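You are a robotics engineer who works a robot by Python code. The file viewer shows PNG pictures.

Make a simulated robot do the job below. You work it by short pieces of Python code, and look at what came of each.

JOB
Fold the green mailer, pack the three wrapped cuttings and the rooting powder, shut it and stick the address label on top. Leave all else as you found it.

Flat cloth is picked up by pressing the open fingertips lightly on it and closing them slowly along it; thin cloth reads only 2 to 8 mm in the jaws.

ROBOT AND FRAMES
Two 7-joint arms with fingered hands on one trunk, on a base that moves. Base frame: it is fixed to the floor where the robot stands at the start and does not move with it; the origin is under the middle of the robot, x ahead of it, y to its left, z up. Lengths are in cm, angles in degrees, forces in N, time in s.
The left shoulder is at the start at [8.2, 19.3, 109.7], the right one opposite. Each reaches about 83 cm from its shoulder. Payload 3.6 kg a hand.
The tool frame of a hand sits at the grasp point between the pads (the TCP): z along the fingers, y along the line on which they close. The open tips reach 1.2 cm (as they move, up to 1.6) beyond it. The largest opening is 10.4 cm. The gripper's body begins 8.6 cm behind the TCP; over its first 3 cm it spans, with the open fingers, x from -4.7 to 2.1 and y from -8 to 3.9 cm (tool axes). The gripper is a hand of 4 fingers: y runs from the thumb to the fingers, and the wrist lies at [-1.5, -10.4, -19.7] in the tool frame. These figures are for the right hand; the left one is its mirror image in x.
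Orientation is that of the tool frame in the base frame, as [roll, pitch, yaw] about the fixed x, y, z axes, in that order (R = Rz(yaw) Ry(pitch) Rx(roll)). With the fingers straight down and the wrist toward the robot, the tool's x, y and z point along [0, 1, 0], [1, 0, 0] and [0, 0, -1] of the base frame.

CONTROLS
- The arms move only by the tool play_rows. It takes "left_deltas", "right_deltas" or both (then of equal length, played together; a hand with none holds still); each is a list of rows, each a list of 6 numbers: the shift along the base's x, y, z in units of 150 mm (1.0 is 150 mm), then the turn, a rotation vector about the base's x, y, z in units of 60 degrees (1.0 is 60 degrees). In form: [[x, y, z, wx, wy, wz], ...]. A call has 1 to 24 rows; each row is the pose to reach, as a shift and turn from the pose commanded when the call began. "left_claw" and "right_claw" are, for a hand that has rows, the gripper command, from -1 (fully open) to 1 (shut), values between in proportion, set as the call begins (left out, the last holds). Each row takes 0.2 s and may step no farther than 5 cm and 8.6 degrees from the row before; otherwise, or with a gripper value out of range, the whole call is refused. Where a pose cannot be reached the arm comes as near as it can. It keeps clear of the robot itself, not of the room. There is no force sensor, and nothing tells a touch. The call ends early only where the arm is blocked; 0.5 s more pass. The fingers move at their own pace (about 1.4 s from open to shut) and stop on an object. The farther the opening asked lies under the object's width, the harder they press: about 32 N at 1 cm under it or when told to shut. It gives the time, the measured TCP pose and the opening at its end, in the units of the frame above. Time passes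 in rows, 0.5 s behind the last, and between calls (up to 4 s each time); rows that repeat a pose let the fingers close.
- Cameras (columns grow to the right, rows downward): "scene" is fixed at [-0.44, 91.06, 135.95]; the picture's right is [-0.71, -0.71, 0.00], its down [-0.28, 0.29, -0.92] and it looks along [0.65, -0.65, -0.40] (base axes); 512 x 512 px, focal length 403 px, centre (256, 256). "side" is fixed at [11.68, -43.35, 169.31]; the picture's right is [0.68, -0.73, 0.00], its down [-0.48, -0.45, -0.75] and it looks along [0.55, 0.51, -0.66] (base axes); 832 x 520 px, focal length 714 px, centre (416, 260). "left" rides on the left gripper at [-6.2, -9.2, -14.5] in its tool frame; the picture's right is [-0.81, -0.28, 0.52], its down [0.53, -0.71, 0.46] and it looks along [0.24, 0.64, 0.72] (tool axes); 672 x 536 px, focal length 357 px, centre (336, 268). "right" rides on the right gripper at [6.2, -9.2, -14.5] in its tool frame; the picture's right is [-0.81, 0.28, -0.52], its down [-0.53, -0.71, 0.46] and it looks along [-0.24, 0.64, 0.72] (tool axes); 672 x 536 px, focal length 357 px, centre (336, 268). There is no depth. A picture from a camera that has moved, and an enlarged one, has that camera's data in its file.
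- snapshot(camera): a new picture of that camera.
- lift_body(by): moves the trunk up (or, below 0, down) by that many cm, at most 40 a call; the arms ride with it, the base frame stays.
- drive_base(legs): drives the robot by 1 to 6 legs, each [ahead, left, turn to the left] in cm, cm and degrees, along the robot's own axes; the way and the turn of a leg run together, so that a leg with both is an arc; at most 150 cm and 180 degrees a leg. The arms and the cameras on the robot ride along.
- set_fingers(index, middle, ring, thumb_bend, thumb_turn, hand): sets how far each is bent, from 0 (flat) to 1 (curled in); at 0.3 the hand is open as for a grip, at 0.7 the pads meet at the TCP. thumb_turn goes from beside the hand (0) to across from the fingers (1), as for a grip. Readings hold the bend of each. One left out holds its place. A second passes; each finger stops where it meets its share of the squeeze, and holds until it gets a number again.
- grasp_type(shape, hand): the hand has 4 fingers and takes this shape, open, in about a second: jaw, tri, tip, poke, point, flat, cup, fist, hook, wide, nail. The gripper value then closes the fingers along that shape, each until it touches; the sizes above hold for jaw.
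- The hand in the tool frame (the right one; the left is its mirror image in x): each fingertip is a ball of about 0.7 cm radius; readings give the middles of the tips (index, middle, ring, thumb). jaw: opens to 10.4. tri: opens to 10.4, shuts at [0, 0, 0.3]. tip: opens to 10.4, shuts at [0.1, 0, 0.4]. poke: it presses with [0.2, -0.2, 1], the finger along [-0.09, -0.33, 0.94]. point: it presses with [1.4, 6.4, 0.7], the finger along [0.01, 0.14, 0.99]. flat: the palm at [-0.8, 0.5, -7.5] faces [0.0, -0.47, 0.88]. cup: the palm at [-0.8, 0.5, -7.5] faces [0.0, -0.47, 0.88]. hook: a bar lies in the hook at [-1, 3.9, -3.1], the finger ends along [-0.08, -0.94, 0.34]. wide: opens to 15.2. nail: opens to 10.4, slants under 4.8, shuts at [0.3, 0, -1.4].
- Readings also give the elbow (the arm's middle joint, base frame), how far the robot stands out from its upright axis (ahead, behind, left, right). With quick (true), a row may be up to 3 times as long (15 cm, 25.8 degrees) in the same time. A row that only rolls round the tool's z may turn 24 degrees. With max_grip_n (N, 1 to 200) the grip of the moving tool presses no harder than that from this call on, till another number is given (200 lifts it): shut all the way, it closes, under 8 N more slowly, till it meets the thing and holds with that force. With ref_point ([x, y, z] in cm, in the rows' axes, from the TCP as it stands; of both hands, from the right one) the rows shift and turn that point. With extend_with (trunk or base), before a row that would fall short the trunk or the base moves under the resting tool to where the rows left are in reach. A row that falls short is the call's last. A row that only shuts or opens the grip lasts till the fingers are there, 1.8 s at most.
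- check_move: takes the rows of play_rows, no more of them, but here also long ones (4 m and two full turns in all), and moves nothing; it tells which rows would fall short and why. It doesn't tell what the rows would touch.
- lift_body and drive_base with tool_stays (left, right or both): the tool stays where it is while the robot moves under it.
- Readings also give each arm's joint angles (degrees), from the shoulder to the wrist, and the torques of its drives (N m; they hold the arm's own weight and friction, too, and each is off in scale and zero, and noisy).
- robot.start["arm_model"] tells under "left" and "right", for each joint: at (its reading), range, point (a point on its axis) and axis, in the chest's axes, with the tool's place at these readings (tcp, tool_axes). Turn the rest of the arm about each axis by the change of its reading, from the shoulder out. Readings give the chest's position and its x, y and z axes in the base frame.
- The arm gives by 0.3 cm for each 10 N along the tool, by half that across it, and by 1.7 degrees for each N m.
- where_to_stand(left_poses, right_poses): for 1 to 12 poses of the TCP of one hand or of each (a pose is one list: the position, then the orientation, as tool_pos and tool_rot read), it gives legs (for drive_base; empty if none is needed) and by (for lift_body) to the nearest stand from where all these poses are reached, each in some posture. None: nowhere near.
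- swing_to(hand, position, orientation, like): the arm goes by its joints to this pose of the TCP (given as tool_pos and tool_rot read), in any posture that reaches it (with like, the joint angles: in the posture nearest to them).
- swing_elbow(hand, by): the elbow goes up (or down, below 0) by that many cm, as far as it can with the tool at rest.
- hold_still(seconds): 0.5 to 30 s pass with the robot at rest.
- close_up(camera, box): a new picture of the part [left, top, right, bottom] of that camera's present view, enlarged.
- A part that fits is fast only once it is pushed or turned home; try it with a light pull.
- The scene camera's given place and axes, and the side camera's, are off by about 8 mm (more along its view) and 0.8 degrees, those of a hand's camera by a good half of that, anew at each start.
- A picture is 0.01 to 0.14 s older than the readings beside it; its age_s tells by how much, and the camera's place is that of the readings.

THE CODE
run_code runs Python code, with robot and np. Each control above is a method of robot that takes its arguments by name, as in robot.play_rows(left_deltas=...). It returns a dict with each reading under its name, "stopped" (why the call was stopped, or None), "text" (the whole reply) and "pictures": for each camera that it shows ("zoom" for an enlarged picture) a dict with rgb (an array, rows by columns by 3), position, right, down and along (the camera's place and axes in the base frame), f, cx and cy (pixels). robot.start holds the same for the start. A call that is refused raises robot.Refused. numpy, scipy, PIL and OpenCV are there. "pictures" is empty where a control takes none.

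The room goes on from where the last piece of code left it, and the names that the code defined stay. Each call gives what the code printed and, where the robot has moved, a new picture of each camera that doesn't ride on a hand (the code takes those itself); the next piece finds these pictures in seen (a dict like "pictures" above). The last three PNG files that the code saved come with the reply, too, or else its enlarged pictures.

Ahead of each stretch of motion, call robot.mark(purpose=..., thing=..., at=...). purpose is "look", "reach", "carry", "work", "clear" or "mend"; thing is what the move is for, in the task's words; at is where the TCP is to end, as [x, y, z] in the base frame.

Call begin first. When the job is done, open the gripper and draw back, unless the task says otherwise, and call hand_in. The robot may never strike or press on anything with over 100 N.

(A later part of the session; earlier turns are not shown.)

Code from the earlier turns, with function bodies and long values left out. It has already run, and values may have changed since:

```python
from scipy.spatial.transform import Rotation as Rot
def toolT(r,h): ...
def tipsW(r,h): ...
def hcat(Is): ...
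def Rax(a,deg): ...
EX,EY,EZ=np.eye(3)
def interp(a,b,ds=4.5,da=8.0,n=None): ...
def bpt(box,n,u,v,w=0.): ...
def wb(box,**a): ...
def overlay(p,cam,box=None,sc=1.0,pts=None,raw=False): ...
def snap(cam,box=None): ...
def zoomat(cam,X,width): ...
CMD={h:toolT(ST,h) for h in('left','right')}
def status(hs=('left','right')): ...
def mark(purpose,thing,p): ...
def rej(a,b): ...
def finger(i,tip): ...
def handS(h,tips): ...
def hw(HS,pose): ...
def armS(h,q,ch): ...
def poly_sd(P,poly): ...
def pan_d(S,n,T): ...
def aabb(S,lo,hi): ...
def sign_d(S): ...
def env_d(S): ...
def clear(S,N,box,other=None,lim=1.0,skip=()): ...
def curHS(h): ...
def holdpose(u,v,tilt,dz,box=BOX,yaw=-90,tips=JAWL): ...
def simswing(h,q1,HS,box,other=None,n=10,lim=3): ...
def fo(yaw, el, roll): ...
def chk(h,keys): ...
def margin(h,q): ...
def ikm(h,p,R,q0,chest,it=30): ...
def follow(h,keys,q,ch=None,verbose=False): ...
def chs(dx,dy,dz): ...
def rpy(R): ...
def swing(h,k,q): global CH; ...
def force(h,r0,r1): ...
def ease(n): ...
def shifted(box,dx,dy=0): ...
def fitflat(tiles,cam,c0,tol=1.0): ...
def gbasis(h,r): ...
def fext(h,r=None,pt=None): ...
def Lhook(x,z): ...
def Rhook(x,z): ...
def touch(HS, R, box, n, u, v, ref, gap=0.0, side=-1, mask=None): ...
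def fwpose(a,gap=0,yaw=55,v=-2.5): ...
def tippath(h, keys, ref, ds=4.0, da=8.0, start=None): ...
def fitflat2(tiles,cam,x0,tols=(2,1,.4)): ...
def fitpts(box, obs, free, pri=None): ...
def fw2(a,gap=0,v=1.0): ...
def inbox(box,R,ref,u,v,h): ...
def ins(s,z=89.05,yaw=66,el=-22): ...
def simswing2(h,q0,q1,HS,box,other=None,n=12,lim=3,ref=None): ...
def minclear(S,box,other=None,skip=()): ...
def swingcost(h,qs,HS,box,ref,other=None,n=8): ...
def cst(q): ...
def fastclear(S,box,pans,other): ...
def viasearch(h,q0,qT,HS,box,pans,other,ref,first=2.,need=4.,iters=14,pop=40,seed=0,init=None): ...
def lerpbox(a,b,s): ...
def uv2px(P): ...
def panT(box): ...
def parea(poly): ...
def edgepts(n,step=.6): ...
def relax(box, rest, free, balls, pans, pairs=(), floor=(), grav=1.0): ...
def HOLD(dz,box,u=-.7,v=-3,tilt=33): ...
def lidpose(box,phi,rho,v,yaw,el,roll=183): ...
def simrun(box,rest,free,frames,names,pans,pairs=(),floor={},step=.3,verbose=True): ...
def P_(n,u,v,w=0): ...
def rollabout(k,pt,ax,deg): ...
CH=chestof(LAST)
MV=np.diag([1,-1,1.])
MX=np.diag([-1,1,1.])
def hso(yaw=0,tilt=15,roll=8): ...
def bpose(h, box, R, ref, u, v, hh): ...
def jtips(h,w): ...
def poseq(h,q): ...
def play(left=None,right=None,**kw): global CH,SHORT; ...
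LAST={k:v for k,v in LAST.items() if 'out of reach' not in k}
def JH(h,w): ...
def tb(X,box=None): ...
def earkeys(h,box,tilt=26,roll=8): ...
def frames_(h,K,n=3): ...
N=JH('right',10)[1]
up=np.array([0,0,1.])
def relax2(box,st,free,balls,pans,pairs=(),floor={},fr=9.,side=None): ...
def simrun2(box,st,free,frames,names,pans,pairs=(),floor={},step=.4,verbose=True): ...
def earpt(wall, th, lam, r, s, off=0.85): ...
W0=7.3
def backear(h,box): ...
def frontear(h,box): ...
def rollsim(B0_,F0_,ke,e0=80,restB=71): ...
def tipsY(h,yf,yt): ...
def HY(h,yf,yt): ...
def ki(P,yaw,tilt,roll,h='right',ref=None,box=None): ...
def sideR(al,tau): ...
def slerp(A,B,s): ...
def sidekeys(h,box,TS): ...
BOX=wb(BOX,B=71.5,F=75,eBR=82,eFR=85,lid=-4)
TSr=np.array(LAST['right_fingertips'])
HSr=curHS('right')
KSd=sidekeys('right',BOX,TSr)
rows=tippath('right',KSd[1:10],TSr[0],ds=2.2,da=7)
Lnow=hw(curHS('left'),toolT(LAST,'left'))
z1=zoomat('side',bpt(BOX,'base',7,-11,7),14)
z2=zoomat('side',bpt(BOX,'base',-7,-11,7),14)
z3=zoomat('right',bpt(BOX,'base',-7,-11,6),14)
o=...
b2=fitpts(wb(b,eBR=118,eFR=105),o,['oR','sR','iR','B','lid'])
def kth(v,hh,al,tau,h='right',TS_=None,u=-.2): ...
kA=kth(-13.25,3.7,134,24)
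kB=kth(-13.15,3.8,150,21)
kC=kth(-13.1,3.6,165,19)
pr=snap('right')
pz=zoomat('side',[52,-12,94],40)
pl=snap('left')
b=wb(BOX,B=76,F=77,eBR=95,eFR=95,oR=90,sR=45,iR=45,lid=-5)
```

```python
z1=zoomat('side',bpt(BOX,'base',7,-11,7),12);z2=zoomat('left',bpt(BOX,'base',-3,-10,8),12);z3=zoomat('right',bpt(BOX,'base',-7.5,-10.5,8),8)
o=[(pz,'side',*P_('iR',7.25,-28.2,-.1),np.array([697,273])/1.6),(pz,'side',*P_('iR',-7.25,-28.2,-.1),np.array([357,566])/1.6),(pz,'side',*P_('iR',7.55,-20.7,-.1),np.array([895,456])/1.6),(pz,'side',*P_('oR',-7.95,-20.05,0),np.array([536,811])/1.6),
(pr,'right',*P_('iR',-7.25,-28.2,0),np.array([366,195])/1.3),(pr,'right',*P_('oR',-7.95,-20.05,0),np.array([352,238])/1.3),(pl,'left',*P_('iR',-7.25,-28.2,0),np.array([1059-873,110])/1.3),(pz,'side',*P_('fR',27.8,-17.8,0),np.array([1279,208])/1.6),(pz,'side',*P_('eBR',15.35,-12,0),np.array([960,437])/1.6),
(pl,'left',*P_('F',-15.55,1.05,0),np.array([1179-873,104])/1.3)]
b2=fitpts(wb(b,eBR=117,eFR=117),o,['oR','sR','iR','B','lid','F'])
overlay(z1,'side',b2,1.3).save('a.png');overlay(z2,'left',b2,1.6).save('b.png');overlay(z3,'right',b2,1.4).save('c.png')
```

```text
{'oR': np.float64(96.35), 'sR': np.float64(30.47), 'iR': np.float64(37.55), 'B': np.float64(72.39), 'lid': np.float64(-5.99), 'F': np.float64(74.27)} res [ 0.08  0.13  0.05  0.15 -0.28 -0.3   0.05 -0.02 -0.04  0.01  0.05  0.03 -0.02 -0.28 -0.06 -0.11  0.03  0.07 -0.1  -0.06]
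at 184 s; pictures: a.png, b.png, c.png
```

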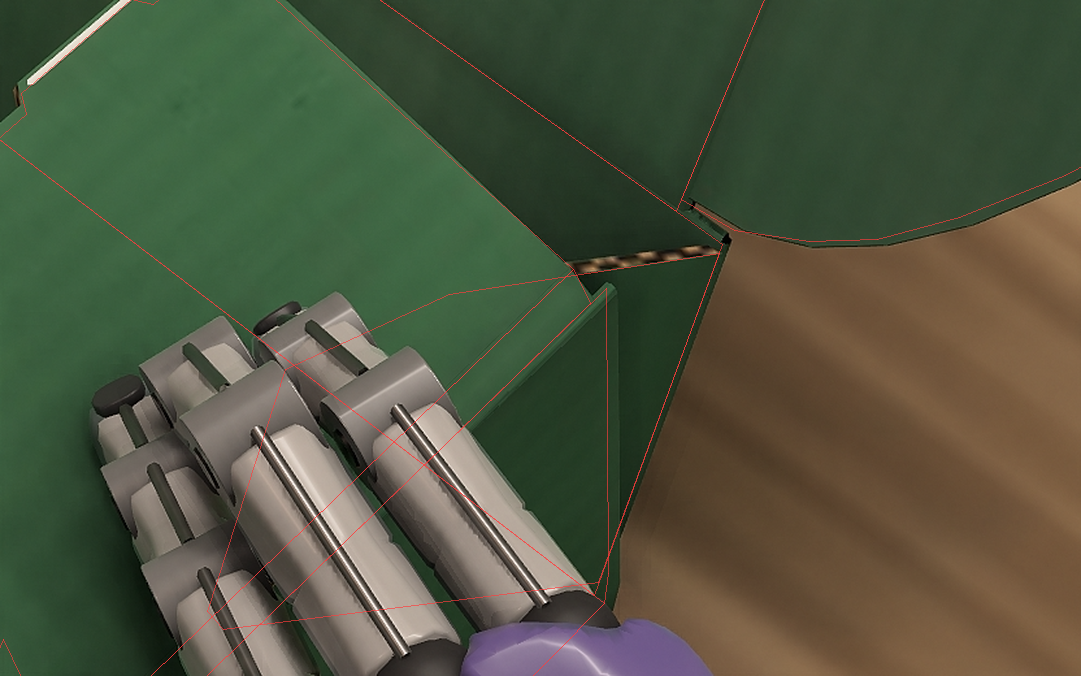

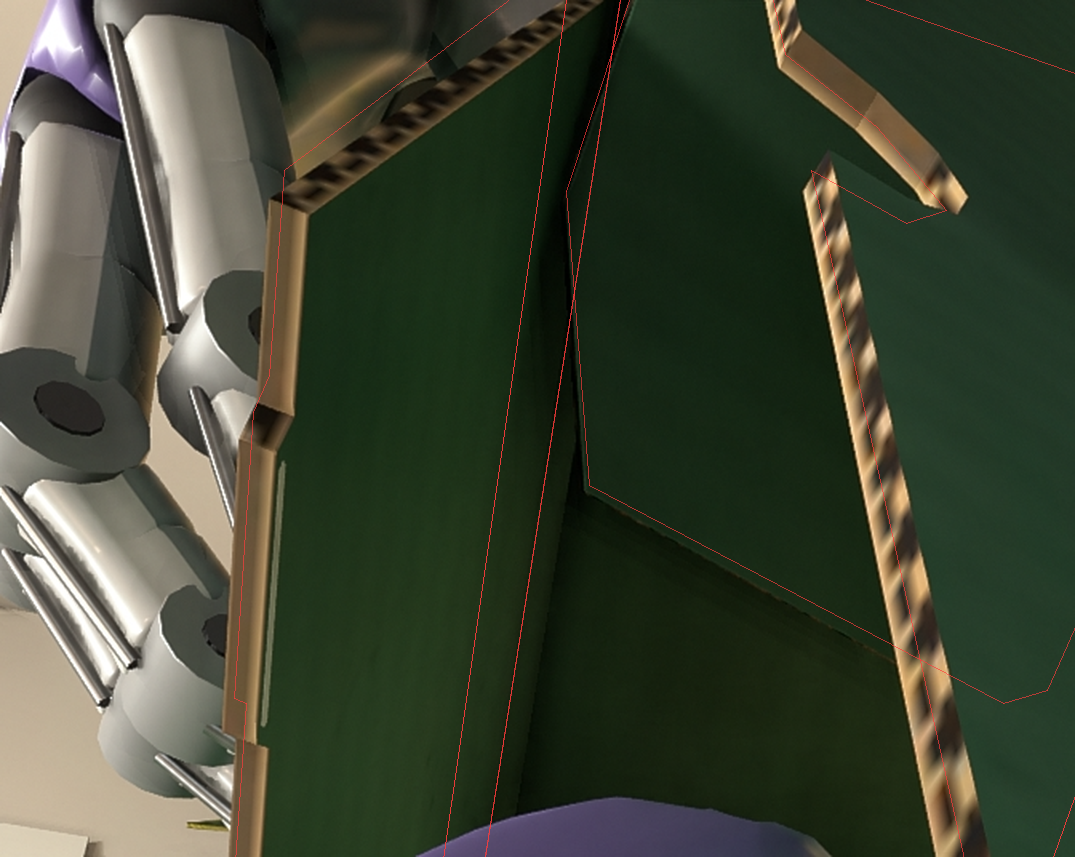

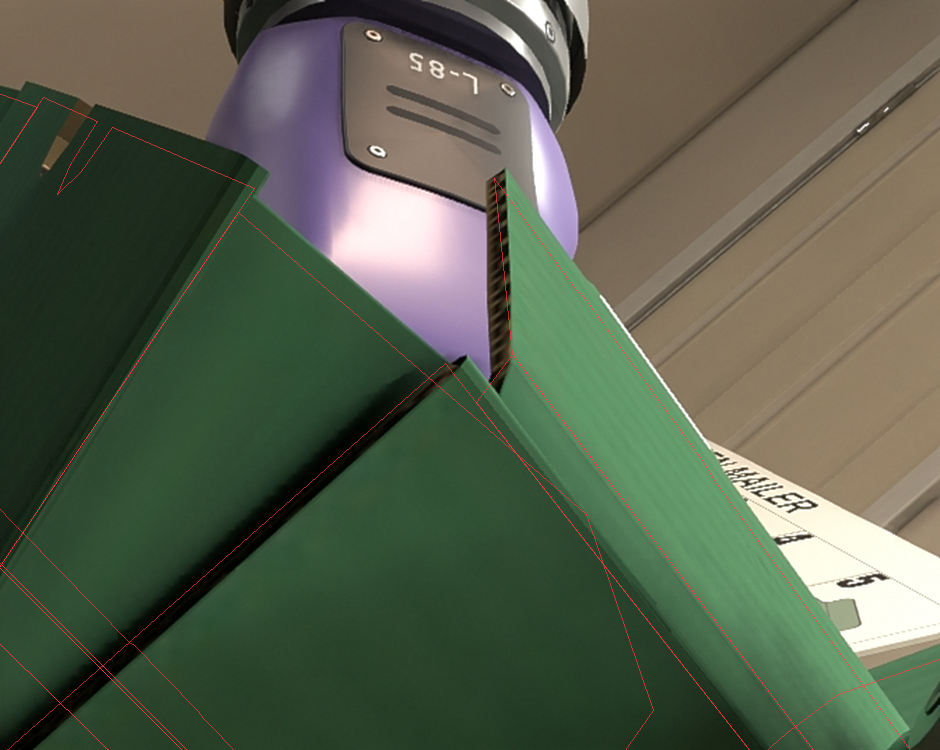

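```python
k1=kth(-13.2,5.7,151,18);k2=kth(-13.2,4.3,153,17)
for k in(k1,k2):print(tb(hw(HSr,k)[[N.index('idxT'),N.index('ringT'),N.index('thT')]]).round(1).tolist(),clear(hw(HSr,k),N,b2,Lnow,1.0,skip=('eFR','eBR')))
r=play(right=tippath('right',[(*k1,4),(*k2,4)],TSr[3]));status(('right',));print(fext('right')[0],fext('left')[0],LAST['right_fingertips'])
pr=snap('right');pz=zoomat('side',[52,-12,94],40);pl=snap('left')
b=wb(BOX,B=79,F=79,eBR=92,eFR=92,oR=89,sR=50,iR=55,lid=-5)
hcat([overlay(pr,'right',b,1.3,pts=tipsW(LAST,'right')),overlay(pl,'left',b,1.3)]).save('a.png');overlay(pz,'side',b,1.6).save('b.png')
```

```text
[[-0.4, -7.0, 9.0], [2.6, -7.7, 10.2], [-0.2, -13.2, 5.8]] oR:0.75(thT) iR:-0.70(midT)
[[-0.4, -6.9, 7.3], [2.6, -7.6, 8.6], [-0.2, -13.2, 4.4]] oR:0.59(thT) iR:-0.80(mid2)
right pos [ 50.24 -16.87  94.96] dev [-0.15 -0.59  1.48] rot dev [ 3.19 -1.12 -0.01] w 5.37 
   q [ 23.4  32.3   4.9 117.2  94.8 -76.6 -72.1] tau [-1.4   4.29 -7.57  0.42 -2.97 -1.13 -0.25] elb [18.95, -39.33, 96.17] 
   tips [[50.59, -12.23, 97.34], [51.57, -12.09, 97.76], [52.77, -12.73, 98.36], [49.99, -18.09, 93.83]]
t 188.0 chest [13.67, -2.98, 122.99]
[ -8.28 -21.05  35.47] [ 2.37  5.81 16.34] [[-0.23, 5.21, 0.37], [-1.25, 5.54, 0.4], [-2.66, 5.3, -0.02], [0.35, -1.62, 0.27]]
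at 188 s; pictures: scene, side, a.png, b.png
```

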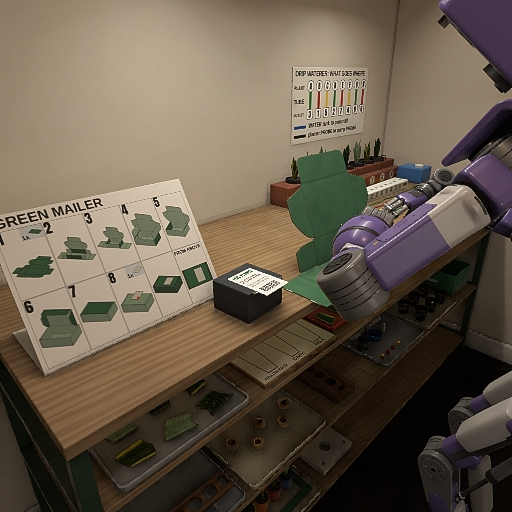

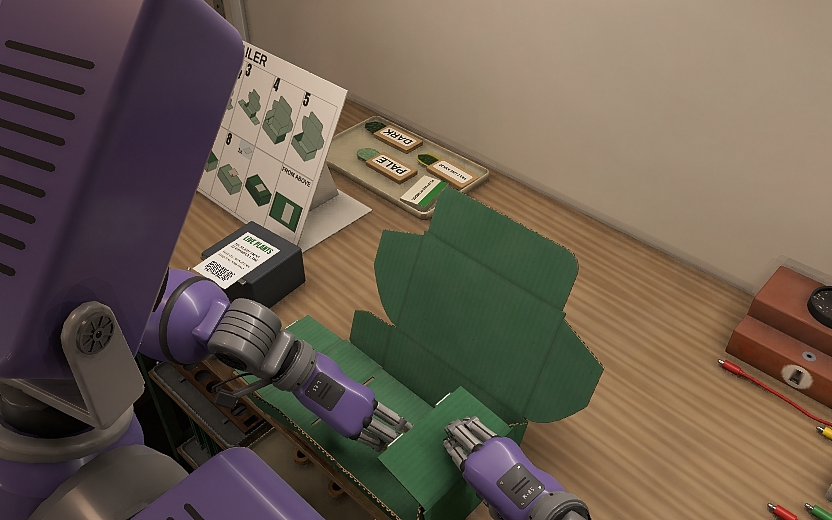

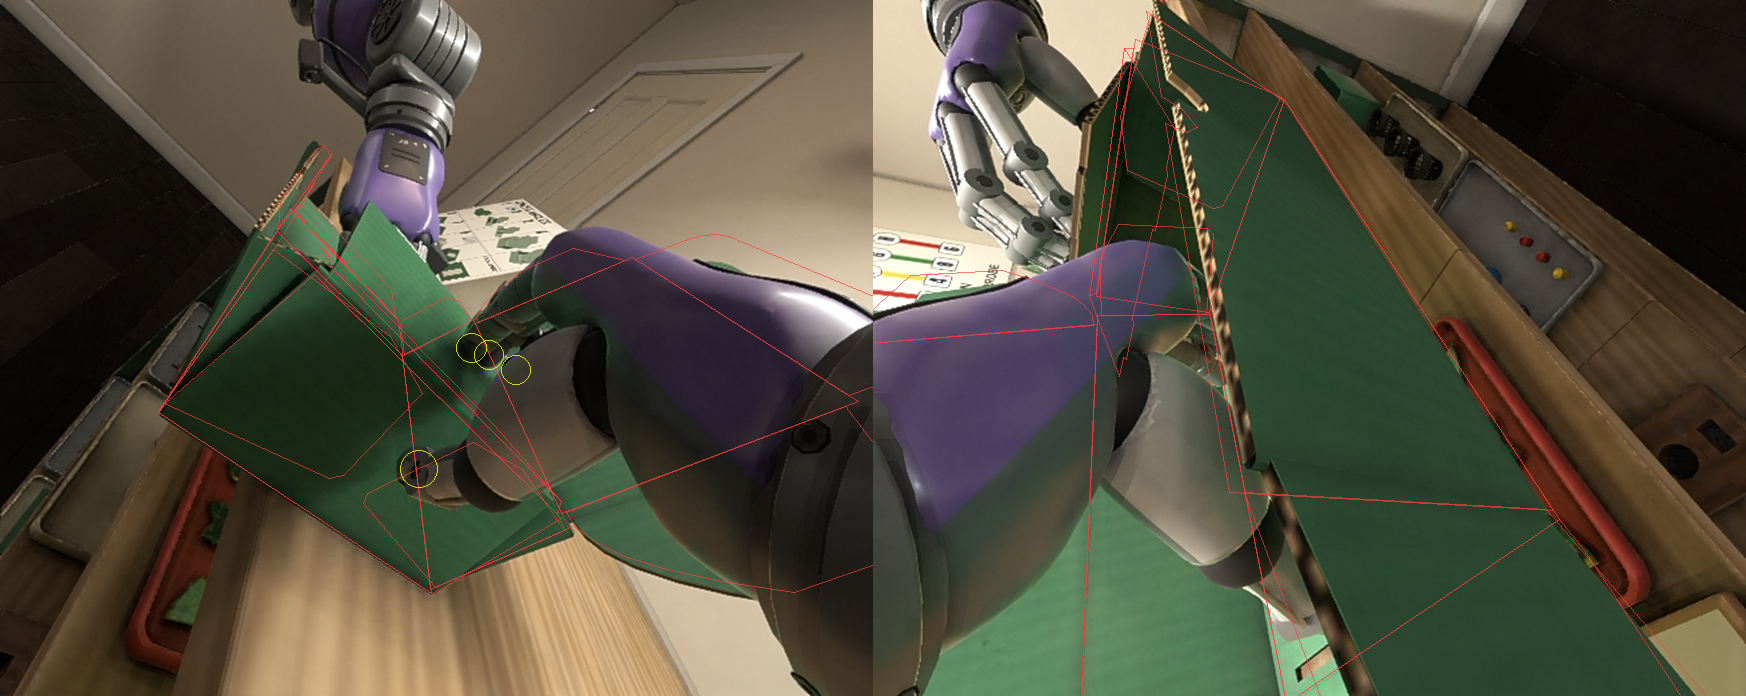

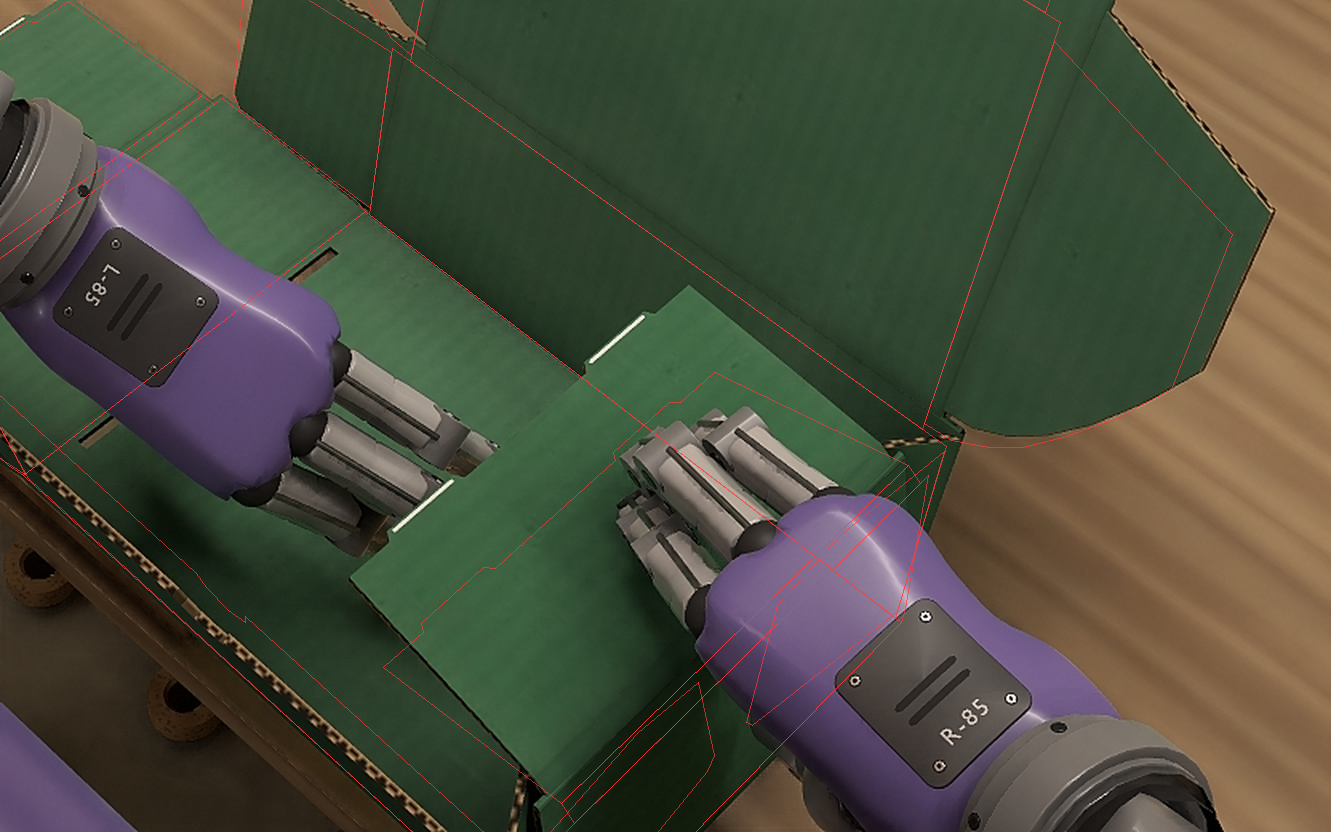

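```python
o=[(pz,'side',*P_('iR',7.25,-28.2,-.1),np.array([688,286])/1.6),(pz,'side',*P_('iR',-7.25,-28.2,-.1),np.array([350,578])/1.6),(pz,'side',*P_('oR',7.95,-20.05,0),np.array([903,453])/1.6),(pz,'side',*P_('oR',-7.95,-20.05,0),np.array([535,808])/1.6),
(pr,'right',*P_('iR',-7.25,-28.2,0),np.array([368,202])/1.3),(pl,'left',*P_('iR',-7.25,-28.2,0),np.array([1083-873,122])/1.3),(pz,'side',*P_('fR',27.8,-17.8,0),np.array([1274,209])/1.6),(pz,'side',*P_('eBR',15.35,-12,0),np.array([958,438])/1.6),
(pl,'left',*P_('F',-15.55,1.05,0),np.array([1179-873,104])/1.3)]
BOX=fitpts(wb(b2,eBR=117,eFR=117),o,['oR','sR','iR','B','lid','F'])
TPL=jtips('right',W0)   # planned in right-hand form, mirrored by bpose
def backearL(box):
    K=[]
    def k(P,yaw,tilt,roll):K.append((*bpose('left',box,hso(yaw,tilt,roll),TPL[1],*P),W0))
    k((6,-22.8,5.5),-8,30,-16);k((10.8,-22.0,3.9),-10,28,-20);k((11.0,-18.5,3.4),-10,27,-22)
    for th,lam,r,s,yaw,tilt,roll in[(6,17,5.9,2.9,-9,26,-22),(30,17,5.9,2.8,-6,24,-22),(55,17,5.9,2.6,-2,22,-21),(80,17,5.9,2.2,2,20,-18),(105,18,5.9,1.9,4,20,-13),(127,18,5.9,1.9,5,20,-8),(147,19,5.9,2.1,5,20,-6)]:k(earpt(1,th,lam,r,s),yaw,tilt,roll)
    return K
KBL=backearL(BOX);Rnow=hw(curHS('right'),toolT(LAST,'right'));NL=JH('left',W0)[1]
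c0=CMD['left'];ka=(c0[0]+up*1.5,c0[1]);kb=bpose('left',BOX,slerp(MV@Rax(EZ,-BOX['yaw'])@c0[1]@MX,hso(-8,30,-16),.35),TPL[1],1.5,-10,5.5);kc=bpose('left',BOX,slerp(MV@Rax(EZ,-BOX['yaw'])@c0[1]@MX,hso(-8,30,-16),.75),TPL[1],3,-18.5,6)
TL=jtips('left',W0)
rows=tippath('left',[ka,kb,kc]+[k[:2] for k in KBL],TL[1],ds=3.5)
q=np.array(LAST['left_joint angles'])
for i,k in enumerate(rows):
    q,e,P=ikm('left',*k,q,CH);S=hw(JH('left',10.4 if i<4 else W0),k)
    print(i,q.round(0).astype(int),P[5].round(0),clear(np.vstack([S,armS('left',q,CH)]),NL,BOX,Rnow,2.5,skip=('table','base','oL','sL','iL')))
```

```text
{'oR': np.float64(97.09), 'sR': np.float64(64.71), 'iR': np.float64(6.73), 'B': np.float64(73.09), 'lid': np.float64(-5.95), 'F': np.float64(74.34)} res [-0.02  0.02 -0.04  0.03 -0.11  0.08  0.    0.    0.05 -0.11  0.14 -0.2  -0.04 -0.07  0.04  0.07 -0.07 -0.04]
0 [ 59  50 -64 132  38 -51 -25] [ 41.  12. 107.] F:2.18(th0)
1 [ 58  53 -62 133  41 -48 -21] [ 41.  14. 107.] F:2.37(ths0)
2 [ 56  56 -59 133  43 -46 -16] [ 41.  15. 108.] F:2.47(ths0)
3 [ 54  59 -57 134  46 -43 -12] [ 41.  17. 108.] 
4 [ 52  61 -54 134  48 -41  -7] [ 41.  18. 108.] 
5 [ 50  64 -52 134  50 -38  -2] [ 41.  19. 108.] 
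6 [ 48  67 -50 134  53 -35   2] [ 40.  21. 108.] 
7 [ 46  70 -48 134  55 -32   7] [ 40.  22. 109.] 
8 [ 44  72 -46 133  57 -29  13] [ 40.  23. 108.] 
9 [ 41  74 -44 133  58 -26  19] [ 40.  25. 108.] 
10 [ 39  76 -43 132  60 -23  26] [ 40.  26. 108.] 
11 [ 37  78 -41 132  61 -20  32] [ 39.  27. 108.] 
12 [ 34  80 -39 131  61 -18  39] [ 39.  28. 108.] 
13 [ 32  82 -38 130  62 -15  47] [ 39.  29. 107.] 
14 [ 29  84 -36 130  62 -13  55] [ 39.  30. 107.] 
15 [ 28  85 -35 129  63 -12  61] [ 39.  30. 107.] 
16 [ 28  85 -34 127  64 -12  67] [ 40.  31. 107.] 
17 [ 27  85 -34 126  65 -12  72] [ 40.  31. 107.] 
18 [ 27  85 -33 125  67 -12  78] [ 40.  32. 107.] 
19 [ 26  84 -32 124  68 -13  83] [ 41.  32. 107.] disp:1.67(palm)
20 [ 30  77 -31 120  70 -21  80] [ 43.  32. 106.] disp:1.80(palm) eBL:1.71(idxT)
21 [ 35  70 -32 116  70 -26  80] [ 45.  31. 106.] disp:2.03(palm) eBL:1.98(idxT)
22 [ 36  67 -32 117  64 -30  86] [ 45.  29. 106.] eBL:1.21(midT)
23 [ 36  63 -32 118  59 -33  90] [ 45.  28. 105.] eBL:0.63(idx2)
24 [ 32  65 -31 120  58 -29  91] [ 44.  28. 105.] eBL:-0.74(idx2)
25 [ 29  71 -32 122  65 -23  86] [ 42.  28. 105.] eBL:1.07(mid2)
26 [ 29  74 -35 124  75 -17  76] [ 41.  29. 104.] 
27 [ 31  73 -40 123  90 -14  57] [ 40.  28. 103.] 
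28 [ 32  69 -41 123  91 -14  48] [ 41.  26. 102.] 
29 [ 32  63 -41 120  94 -15  38] [ 41.  25. 100.] 
30 [ 35  59 -43 118  91 -16  39] [ 43.  23. 100.] B:2.25(mid1) eBL:2.25(mid1)
at 188 s; pictures: none, as the robot has not moved
```

```python
def backearL(box):
    K=[]
    def k(P,yaw,tilt,roll):K.append((*bpose('left',box,hso(yaw,tilt,roll),TPL[1],*P),W0))
    k((6,-22.0,5.0),6,38,-14);k((10.9,-21.2,3.9),4,37,-18);k((11.0,-18.3,3.4),3,35,-20)
    for th,lam,r,s,yaw,tilt,roll in[(6,17,6.0,2.9,4,33,-20),(30,17,6.1,2.8,6,30,-20),(55,17,6.1,2.6,9,27,-19),(80,17,6.1,2.2,11,24,-16),(105,18,6.0,1.9,12,22,-12),(127,18,5.9,1.9,11,21,-8),(146,19,5.9,2.1,9,20,-6)]:k(earpt(1,th,lam,r,s),yaw,tilt,roll)
    return K
KBL=backearL(BOX)
Rh=MV@Rax(EZ,-BOX['yaw'])@c0[1]@MX
kb=bpose('left',BOX,slerp(Rh,hso(12,40,-12),.3),TPL[1],1.8,-8,5.0);kc=bpose('left',BOX,slerp(Rh,hso(12,40,-12),.75),TPL[1],3,-17,5.3)
rows=tippath('left',[ka,kb,kc]+[k[:2] for k in KBL],TL[1],ds=3.5)
q=np.array(LAST['left_joint angles'])
for i,k in enumerate(rows):
    q,e,P=ikm('left',*k,q,CH);S=hw(JH('left',10.4 if i<4 else W0),k)
    print(i,q.round(0).astype(int),P[5].round(0),round(tb(S)[:,2].min()-.7,1),clear(np.vstack([S,armS('left',q,CH)]),NL,BOX,Rnow,2.8,skip=('table','base','oL','sL','iL')))
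print(chk('left',[ka,kb,kc]+KBL))
```

```text
0 [ 59  50 -64 132  38 -51 -25] [ 41.  12. 107.] 0.7 F:2.18(th0)
1 [ 59  53 -62 133  42 -49 -21] [ 41.  13. 108.] 1.1 F:2.63(ths0)
2 [ 58  55 -59 133  46 -48 -17] [ 41.  15. 108.] 1.4 
3 [ 57  58 -57 133  50 -46 -13] [ 42.  17. 109.] 1.7 
4 [ 56  61 -55 133  54 -45  -9] [ 42.  18. 109.] 2.0 
5 [ 56  64 -53 133  59 -43  -5] [ 42.  20. 110.] 2.6 
6 [ 54  66 -51 132  62 -41  -1] [ 42.  21. 110.] 2.6 
7 [ 53  68 -50 131  66 -39   2] [ 43.  22. 110.] 2.7 
8 [ 52  71 -49 129  71 -37   5] [ 43.  24. 110.] 3.0 
9 [ 51  73 -48 128  75 -35   8] [ 43.  25. 110.] 3.3 
10 [ 50  75 -47 127  80 -33  11] [ 43.  27. 109.] 3.6 
11 [ 49  77 -46 126  85 -31  13] [ 43.  28. 109.] 4.1 
12 [ 48  79 -46 124  91 -30  15] [ 43.  29. 109.] 4.2 
13 [ 47  79 -46 123  93 -28  20] [ 43.  30. 109.] 4.0 
14 [ 47  80 -46 121  95 -27  24] [ 44.  31. 109.] 3.8 
15 [ 46  81 -46 120  97 -26  29] [ 44.  32. 109.] 3.6 
16 [ 46  81 -46 119  99 -26  34] [ 44.  33. 108.] 3.5 
17 [ 46  81 -46 118 100 -25  39] [ 44.  33. 108.] 3.4 disp:2.45(palm)
18 [ 50  76 -46 114  94 -30  47] [ 46.  33. 108.] 2.8 disp:2.56(palm) eBL:0.66(idxT)
19 [ 53  70 -46 110  89 -34  52] [ 49.  32. 108.] 2.2 disp:2.73(palm) eBL:1.19(idxT)
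20 [ 54  67 -48 112  80 -34  64] [ 49.  29. 107.] 1.7 eBL:0.68(idx2)
21 [ 51  70 -48 114  84 -30  61] [ 47.  29. 106.] 1.1 eBL:-0.84(idx2)
22 [ 47  74 -48 116  93 -26  53] [ 45.  30. 106.] 1.7 eBL:0.87(mid2)
23 [ 44  75 -47 118 104 -24  42] [ 44.  30. 105.] 2.1 
24 [ 40  73 -45 119 111 -23  31] [ 43.  29. 104.] 2.0 
25 [ 38  68 -44 118 114 -22  24] [ 43.  28. 102.] 1.8 
26 [ 38  64 -44 116 112 -21  20] [ 43.  26. 101.] 1.5 
27 [ 40  60 -47 115 109 -18  22] [ 44.  24. 100.] 1.4 B:2.04(mid1) eBL:2.04(mid1)
every row is in reach
at 190 s; pictures: scene, side
```

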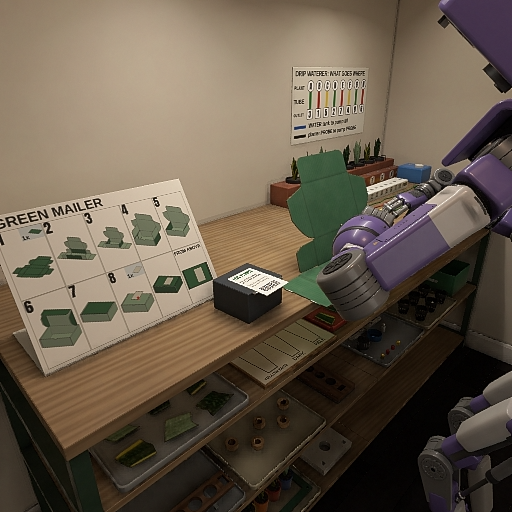

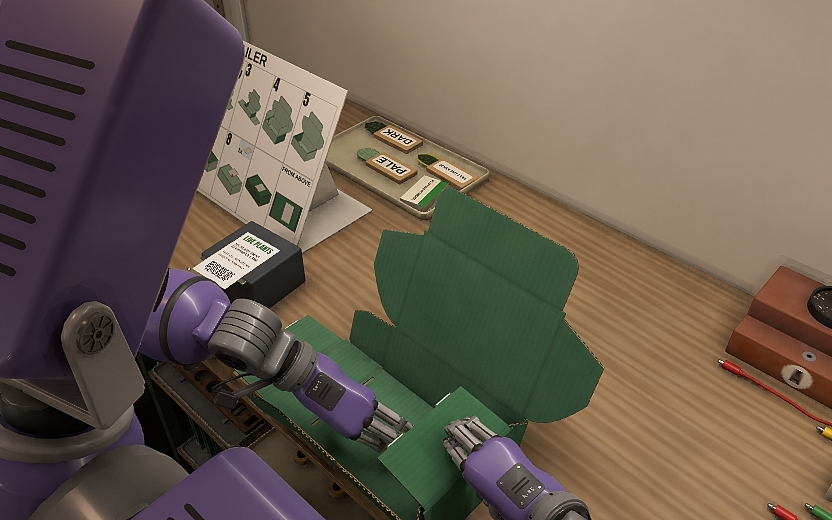

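```python
KBL[0]=(*bpose('left',BOX,hso(6,38,-14),TPL[1],6,-22.6,5.0),W0);KBL[1]=(*bpose('left',BOX,hso(4,37,-18),TPL[1],11.0,-22.2,4.0),W0)
rowsL=[c0,c0]+tippath('left',[ka,kb,kc]+[k[:2] for k in KBL[:3]],TL[1],ds=3.5)
for k in rowsL[-7:]:print(clear(hw(JH('left',W0),k),NL,BOX,Rnow,2.3,skip=('table','base','oL','sL','iL')),end=' | ')
act=toolT(LAST,'right');kr=interp(CMD['right'],act,n=3)[0]
print(len(rowsL))
mark('mend','right inner wall stuck on the ears: left ears first',KBL[2][0])
r=play(right=[kr],left=[c0])
mark('reach','back left ear of the green mailer',KBL[2][0])
r=play(left=rowsL[2:],left_claw=1-2*7.3/10.4);status();print(fext('right')[0],fext('left')[0],LAST['left_fingertips'])
pr=snap('right');pz=zoomat('side',[52,0,94],50);pl=snap('left')
hcat([overlay(pr,'right',BOX,1.3),overlay(pl,'left',BOX,1.3,pts=tipsW(LAST,'left'))]).save('a.png');overlay(pz,'side',BOX,1.6).save('b.png')
```

```text
|  | disp:2.03(palm) | disp:1.94(palm) eBL:1.38(idxT) | disp:1.95(palm) eBL:1.84(idxT) | eBL:1.10(idxs2) | eBL:0.68(idx2) | 24
left pos [57.86 13.36 93.93] dev [-0.12  0.09 -0.13] rot dev [ 0.25 -0.18  0.01] w 7.54 
   q [ 54.6  67.7 -48.8 112.2  79.3 -33.4  64.4] tau [10.88  7.53 10.17  2.91  0.12  0.61 -0.08] elb [24.52, 44.29, 111.44] 
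   tips [[62.13, 13.35, 92.98], [61.67, 14.31, 91.62], [61.21, 15.48, 90.66], [53.58, 12.44, 94.85]]
right pos [ 50.46 -16.57  95.07] dev [ 0.12 -0.1   1.1 ] rot dev [ 2.41 -0.8  -0.33] w 5.35 
   q [ 23.4  32.    4.9 117.5  94.7 -76.1 -71.9] tau [-1.44  7.44 -2.44  0.3  -2.59 -1.83 -0.26] elb [18.54, -38.92, 95.49] 
   tips [[50.6, -11.89, 97.39], [51.61, -12.04, 97.61], [53.01, -12.46, 98.49], [50.2, -17.78, 93.93]]
t 196.5 chest [13.79, -2.96, 122.98]
[-1.11 -6.28 27.26] [ 0.33 -0.76 -0.04] [[-0.57, 4.32, 0.33], [1.15, 4.39, 0.36], [2.69, 4.38, -0.02], [0.07, -4.45, 0.44]]
at 197 s; pictures: scene, side, a.png, b.png
```

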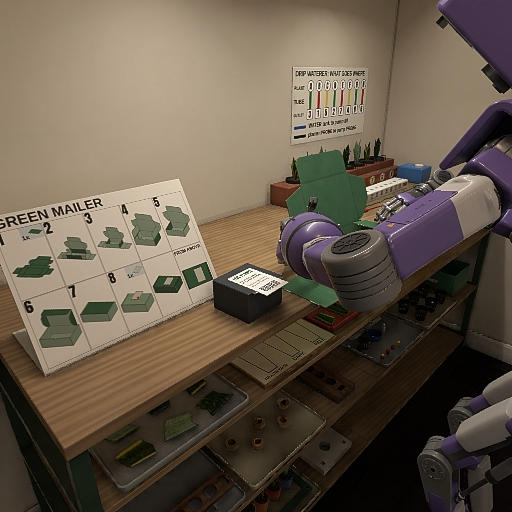

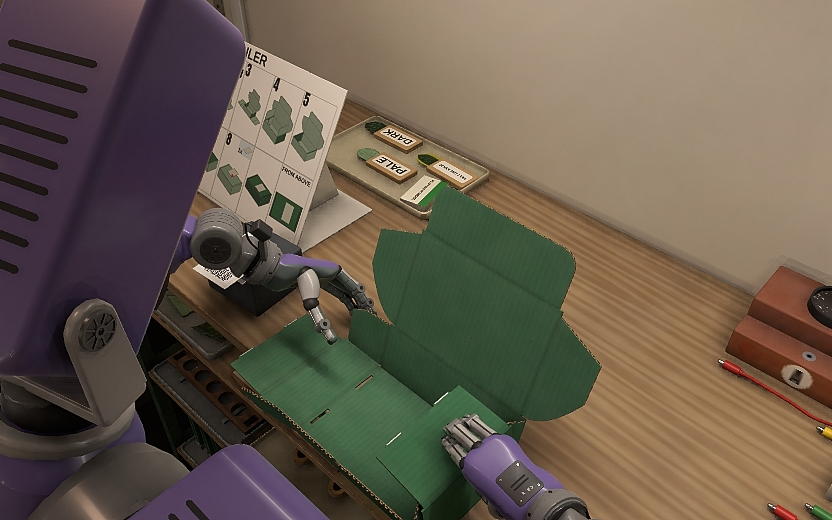

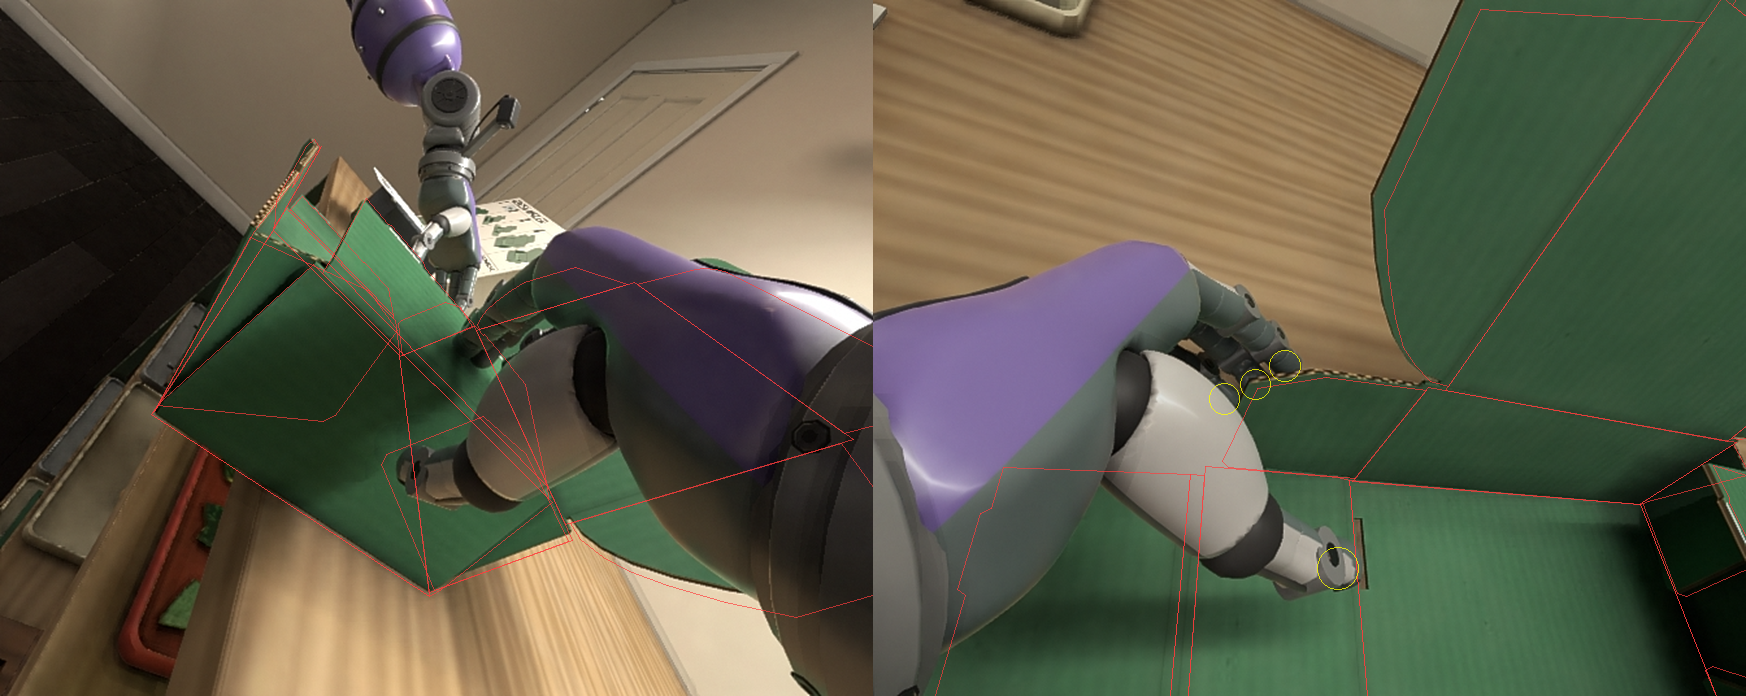

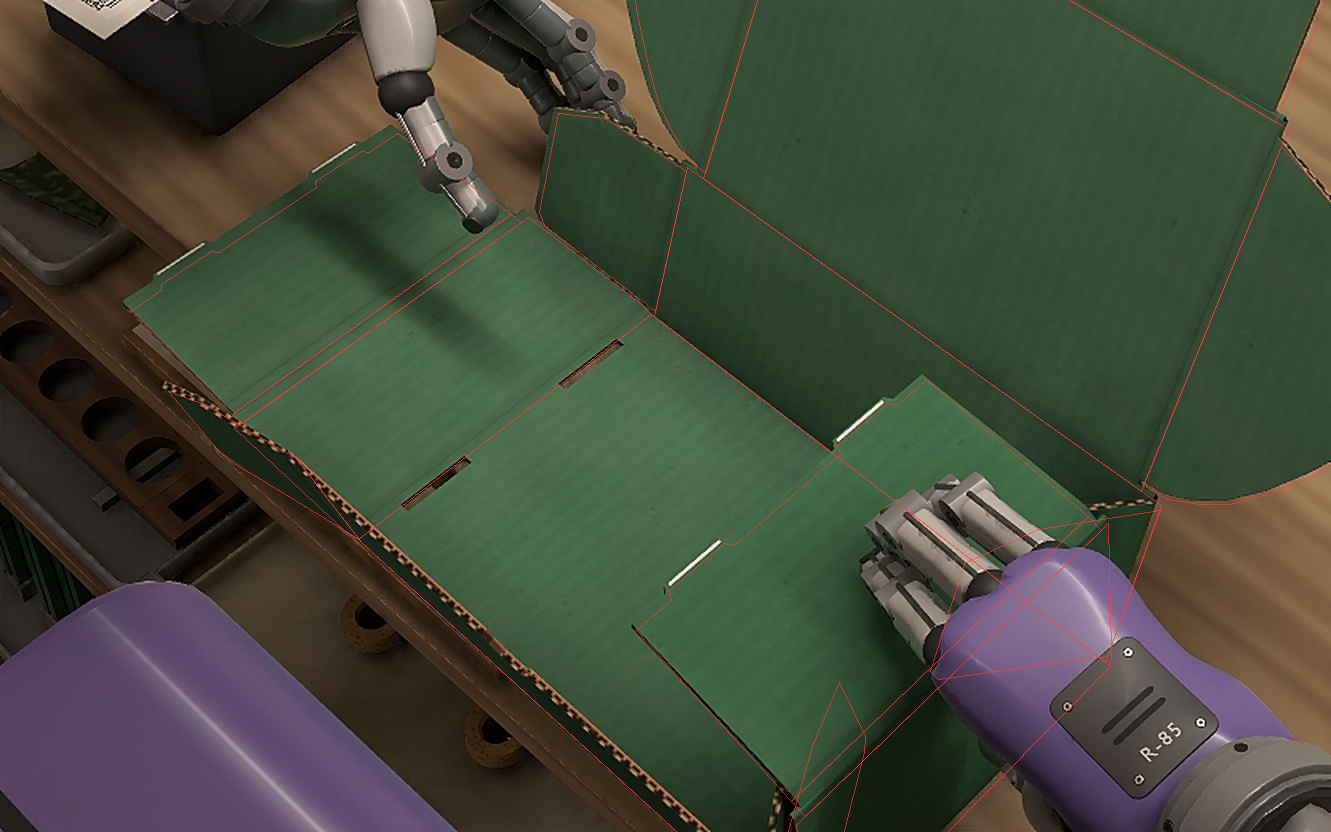

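```python
o=[(pz,'side',*P_('base',5.55,11.6,0.1),np.array([620,343])/1.6),(pz,'side',*P_('base',-5.55,11.6,0.1),np.array([405,508])/1.6),(pz,'side',*P_('iL',7.25,28.2,0.1),np.array([391,126])/1.6),(pz,'side',*P_('iL',-7.25,28.2,0.1),np.array([123,301])/1.6),
(pz,'side',*P_('eBL',13.8,19.4,0),np.array([555,110])/1.6),(pz,'side',*P_('eFL',-13.8,19.4,0),np.array([165,385])/1.6),(pl,'left',*P_('base',5.55,11.6,0.1),np.array([1358-873,519])/1.3),(pl,'left',*P_('eBL',15.35,12,0),np.array([1424-873,381])/1.3),(pl,'left',*P_('fL',22.2,17.8,0),np.array([1372-873,195])/1.3)]
BOX=fitpts(wb(BOX,sR=36,iR=38),o,['x','y','yaw','B','eBL','eFL','lid'])
KBL=backearL(BOX)
rows=tippath('left',[(*k[:2],n) for k,n in zip(KBL[3:],(2,3,3,3,2,2,2))],TL[1]);print(chk('left',rows))
mark('work','back left ear of the green mailer',KBL[-1][0])
r=play(left=rows);status();print(fext('right')[0],fext('left')[0],LAST['left_fingertips'])
pr=snap('right');pz=zoomat('side',[52,0,94],50);pl=snap('left')
b=wb(BOX,eBL=146)
hcat([overlay(pr,'right',b,1.3),overlay(pl,'left',b,1.3,pts=tipsW(LAST,'left'))]).save('a.png');overlay(pz,'side',b,1.6).save('b.png')
```

```text
{'x': np.float64(50.56), 'y': np.float64(-3.98), 'yaw': np.float64(-0.95), 'B': np.float64(71.51), 'eBL': np.float64(1.57), 'eFL': np.float64(-9.59), 'lid': np.float64(-7.64)} res [-0.12  0.09  0.2  -0.14  0.16  0.03  0.2   0.08 -0.03 -0.07 -0.02 -0.02  0.02  0.22 -0.27  0.11 -0.07  0.08]
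every row is in reach
left pos [51.33  4.57 93.27] dev [-0.02  0.03  0.02] rot dev [ 0.14  0.15 -0.18] w 7.44 
   q [ 38.2  60.2 -44.4 114.6 109.1 -19.5  21.2] tau [ 9.67  7.58  8.33  4.7   0.23  0.46 -0.07] elb [22.26, 42.41, 105.9] 
   tips [[55.62, 3.42, 93.21], [55.49, 3.99, 91.65], [55.53, 4.93, 90.32], [46.89, 4.89, 93.59]]
right pos [ 50.3  -16.51  94.9 ] dev [-0.04 -0.04  0.93] rot dev [ 2.22 -0.77 -0.18] w 5.36 
   q [ 23.3  32.1   4.9 117.5  94.7 -76.2 -72.1] tau [-0.47  7.11 -2.33  0.25 -2.48 -1.5  -0.23] elb [19.02, -39.07, 95.64] 
   tips [[50.43, -11.82, 97.2], [51.53, -11.96, 97.53], [52.84, -12.38, 98.31], [50.04, -17.72, 93.77]]
t 200.4 chest [13.78, -2.97, 122.98]
[-2.45 -7.08 26.5 ] [ 0.48 -1.75 -0.58] [[-0.55, 4.39, 0.37], [1.12, 4.34, 0.4], [2.69, 4.38, -0.02], [0.02, -4.45, 0.33]]
at 200 s; pictures: scene, side, a.png, b.png
```

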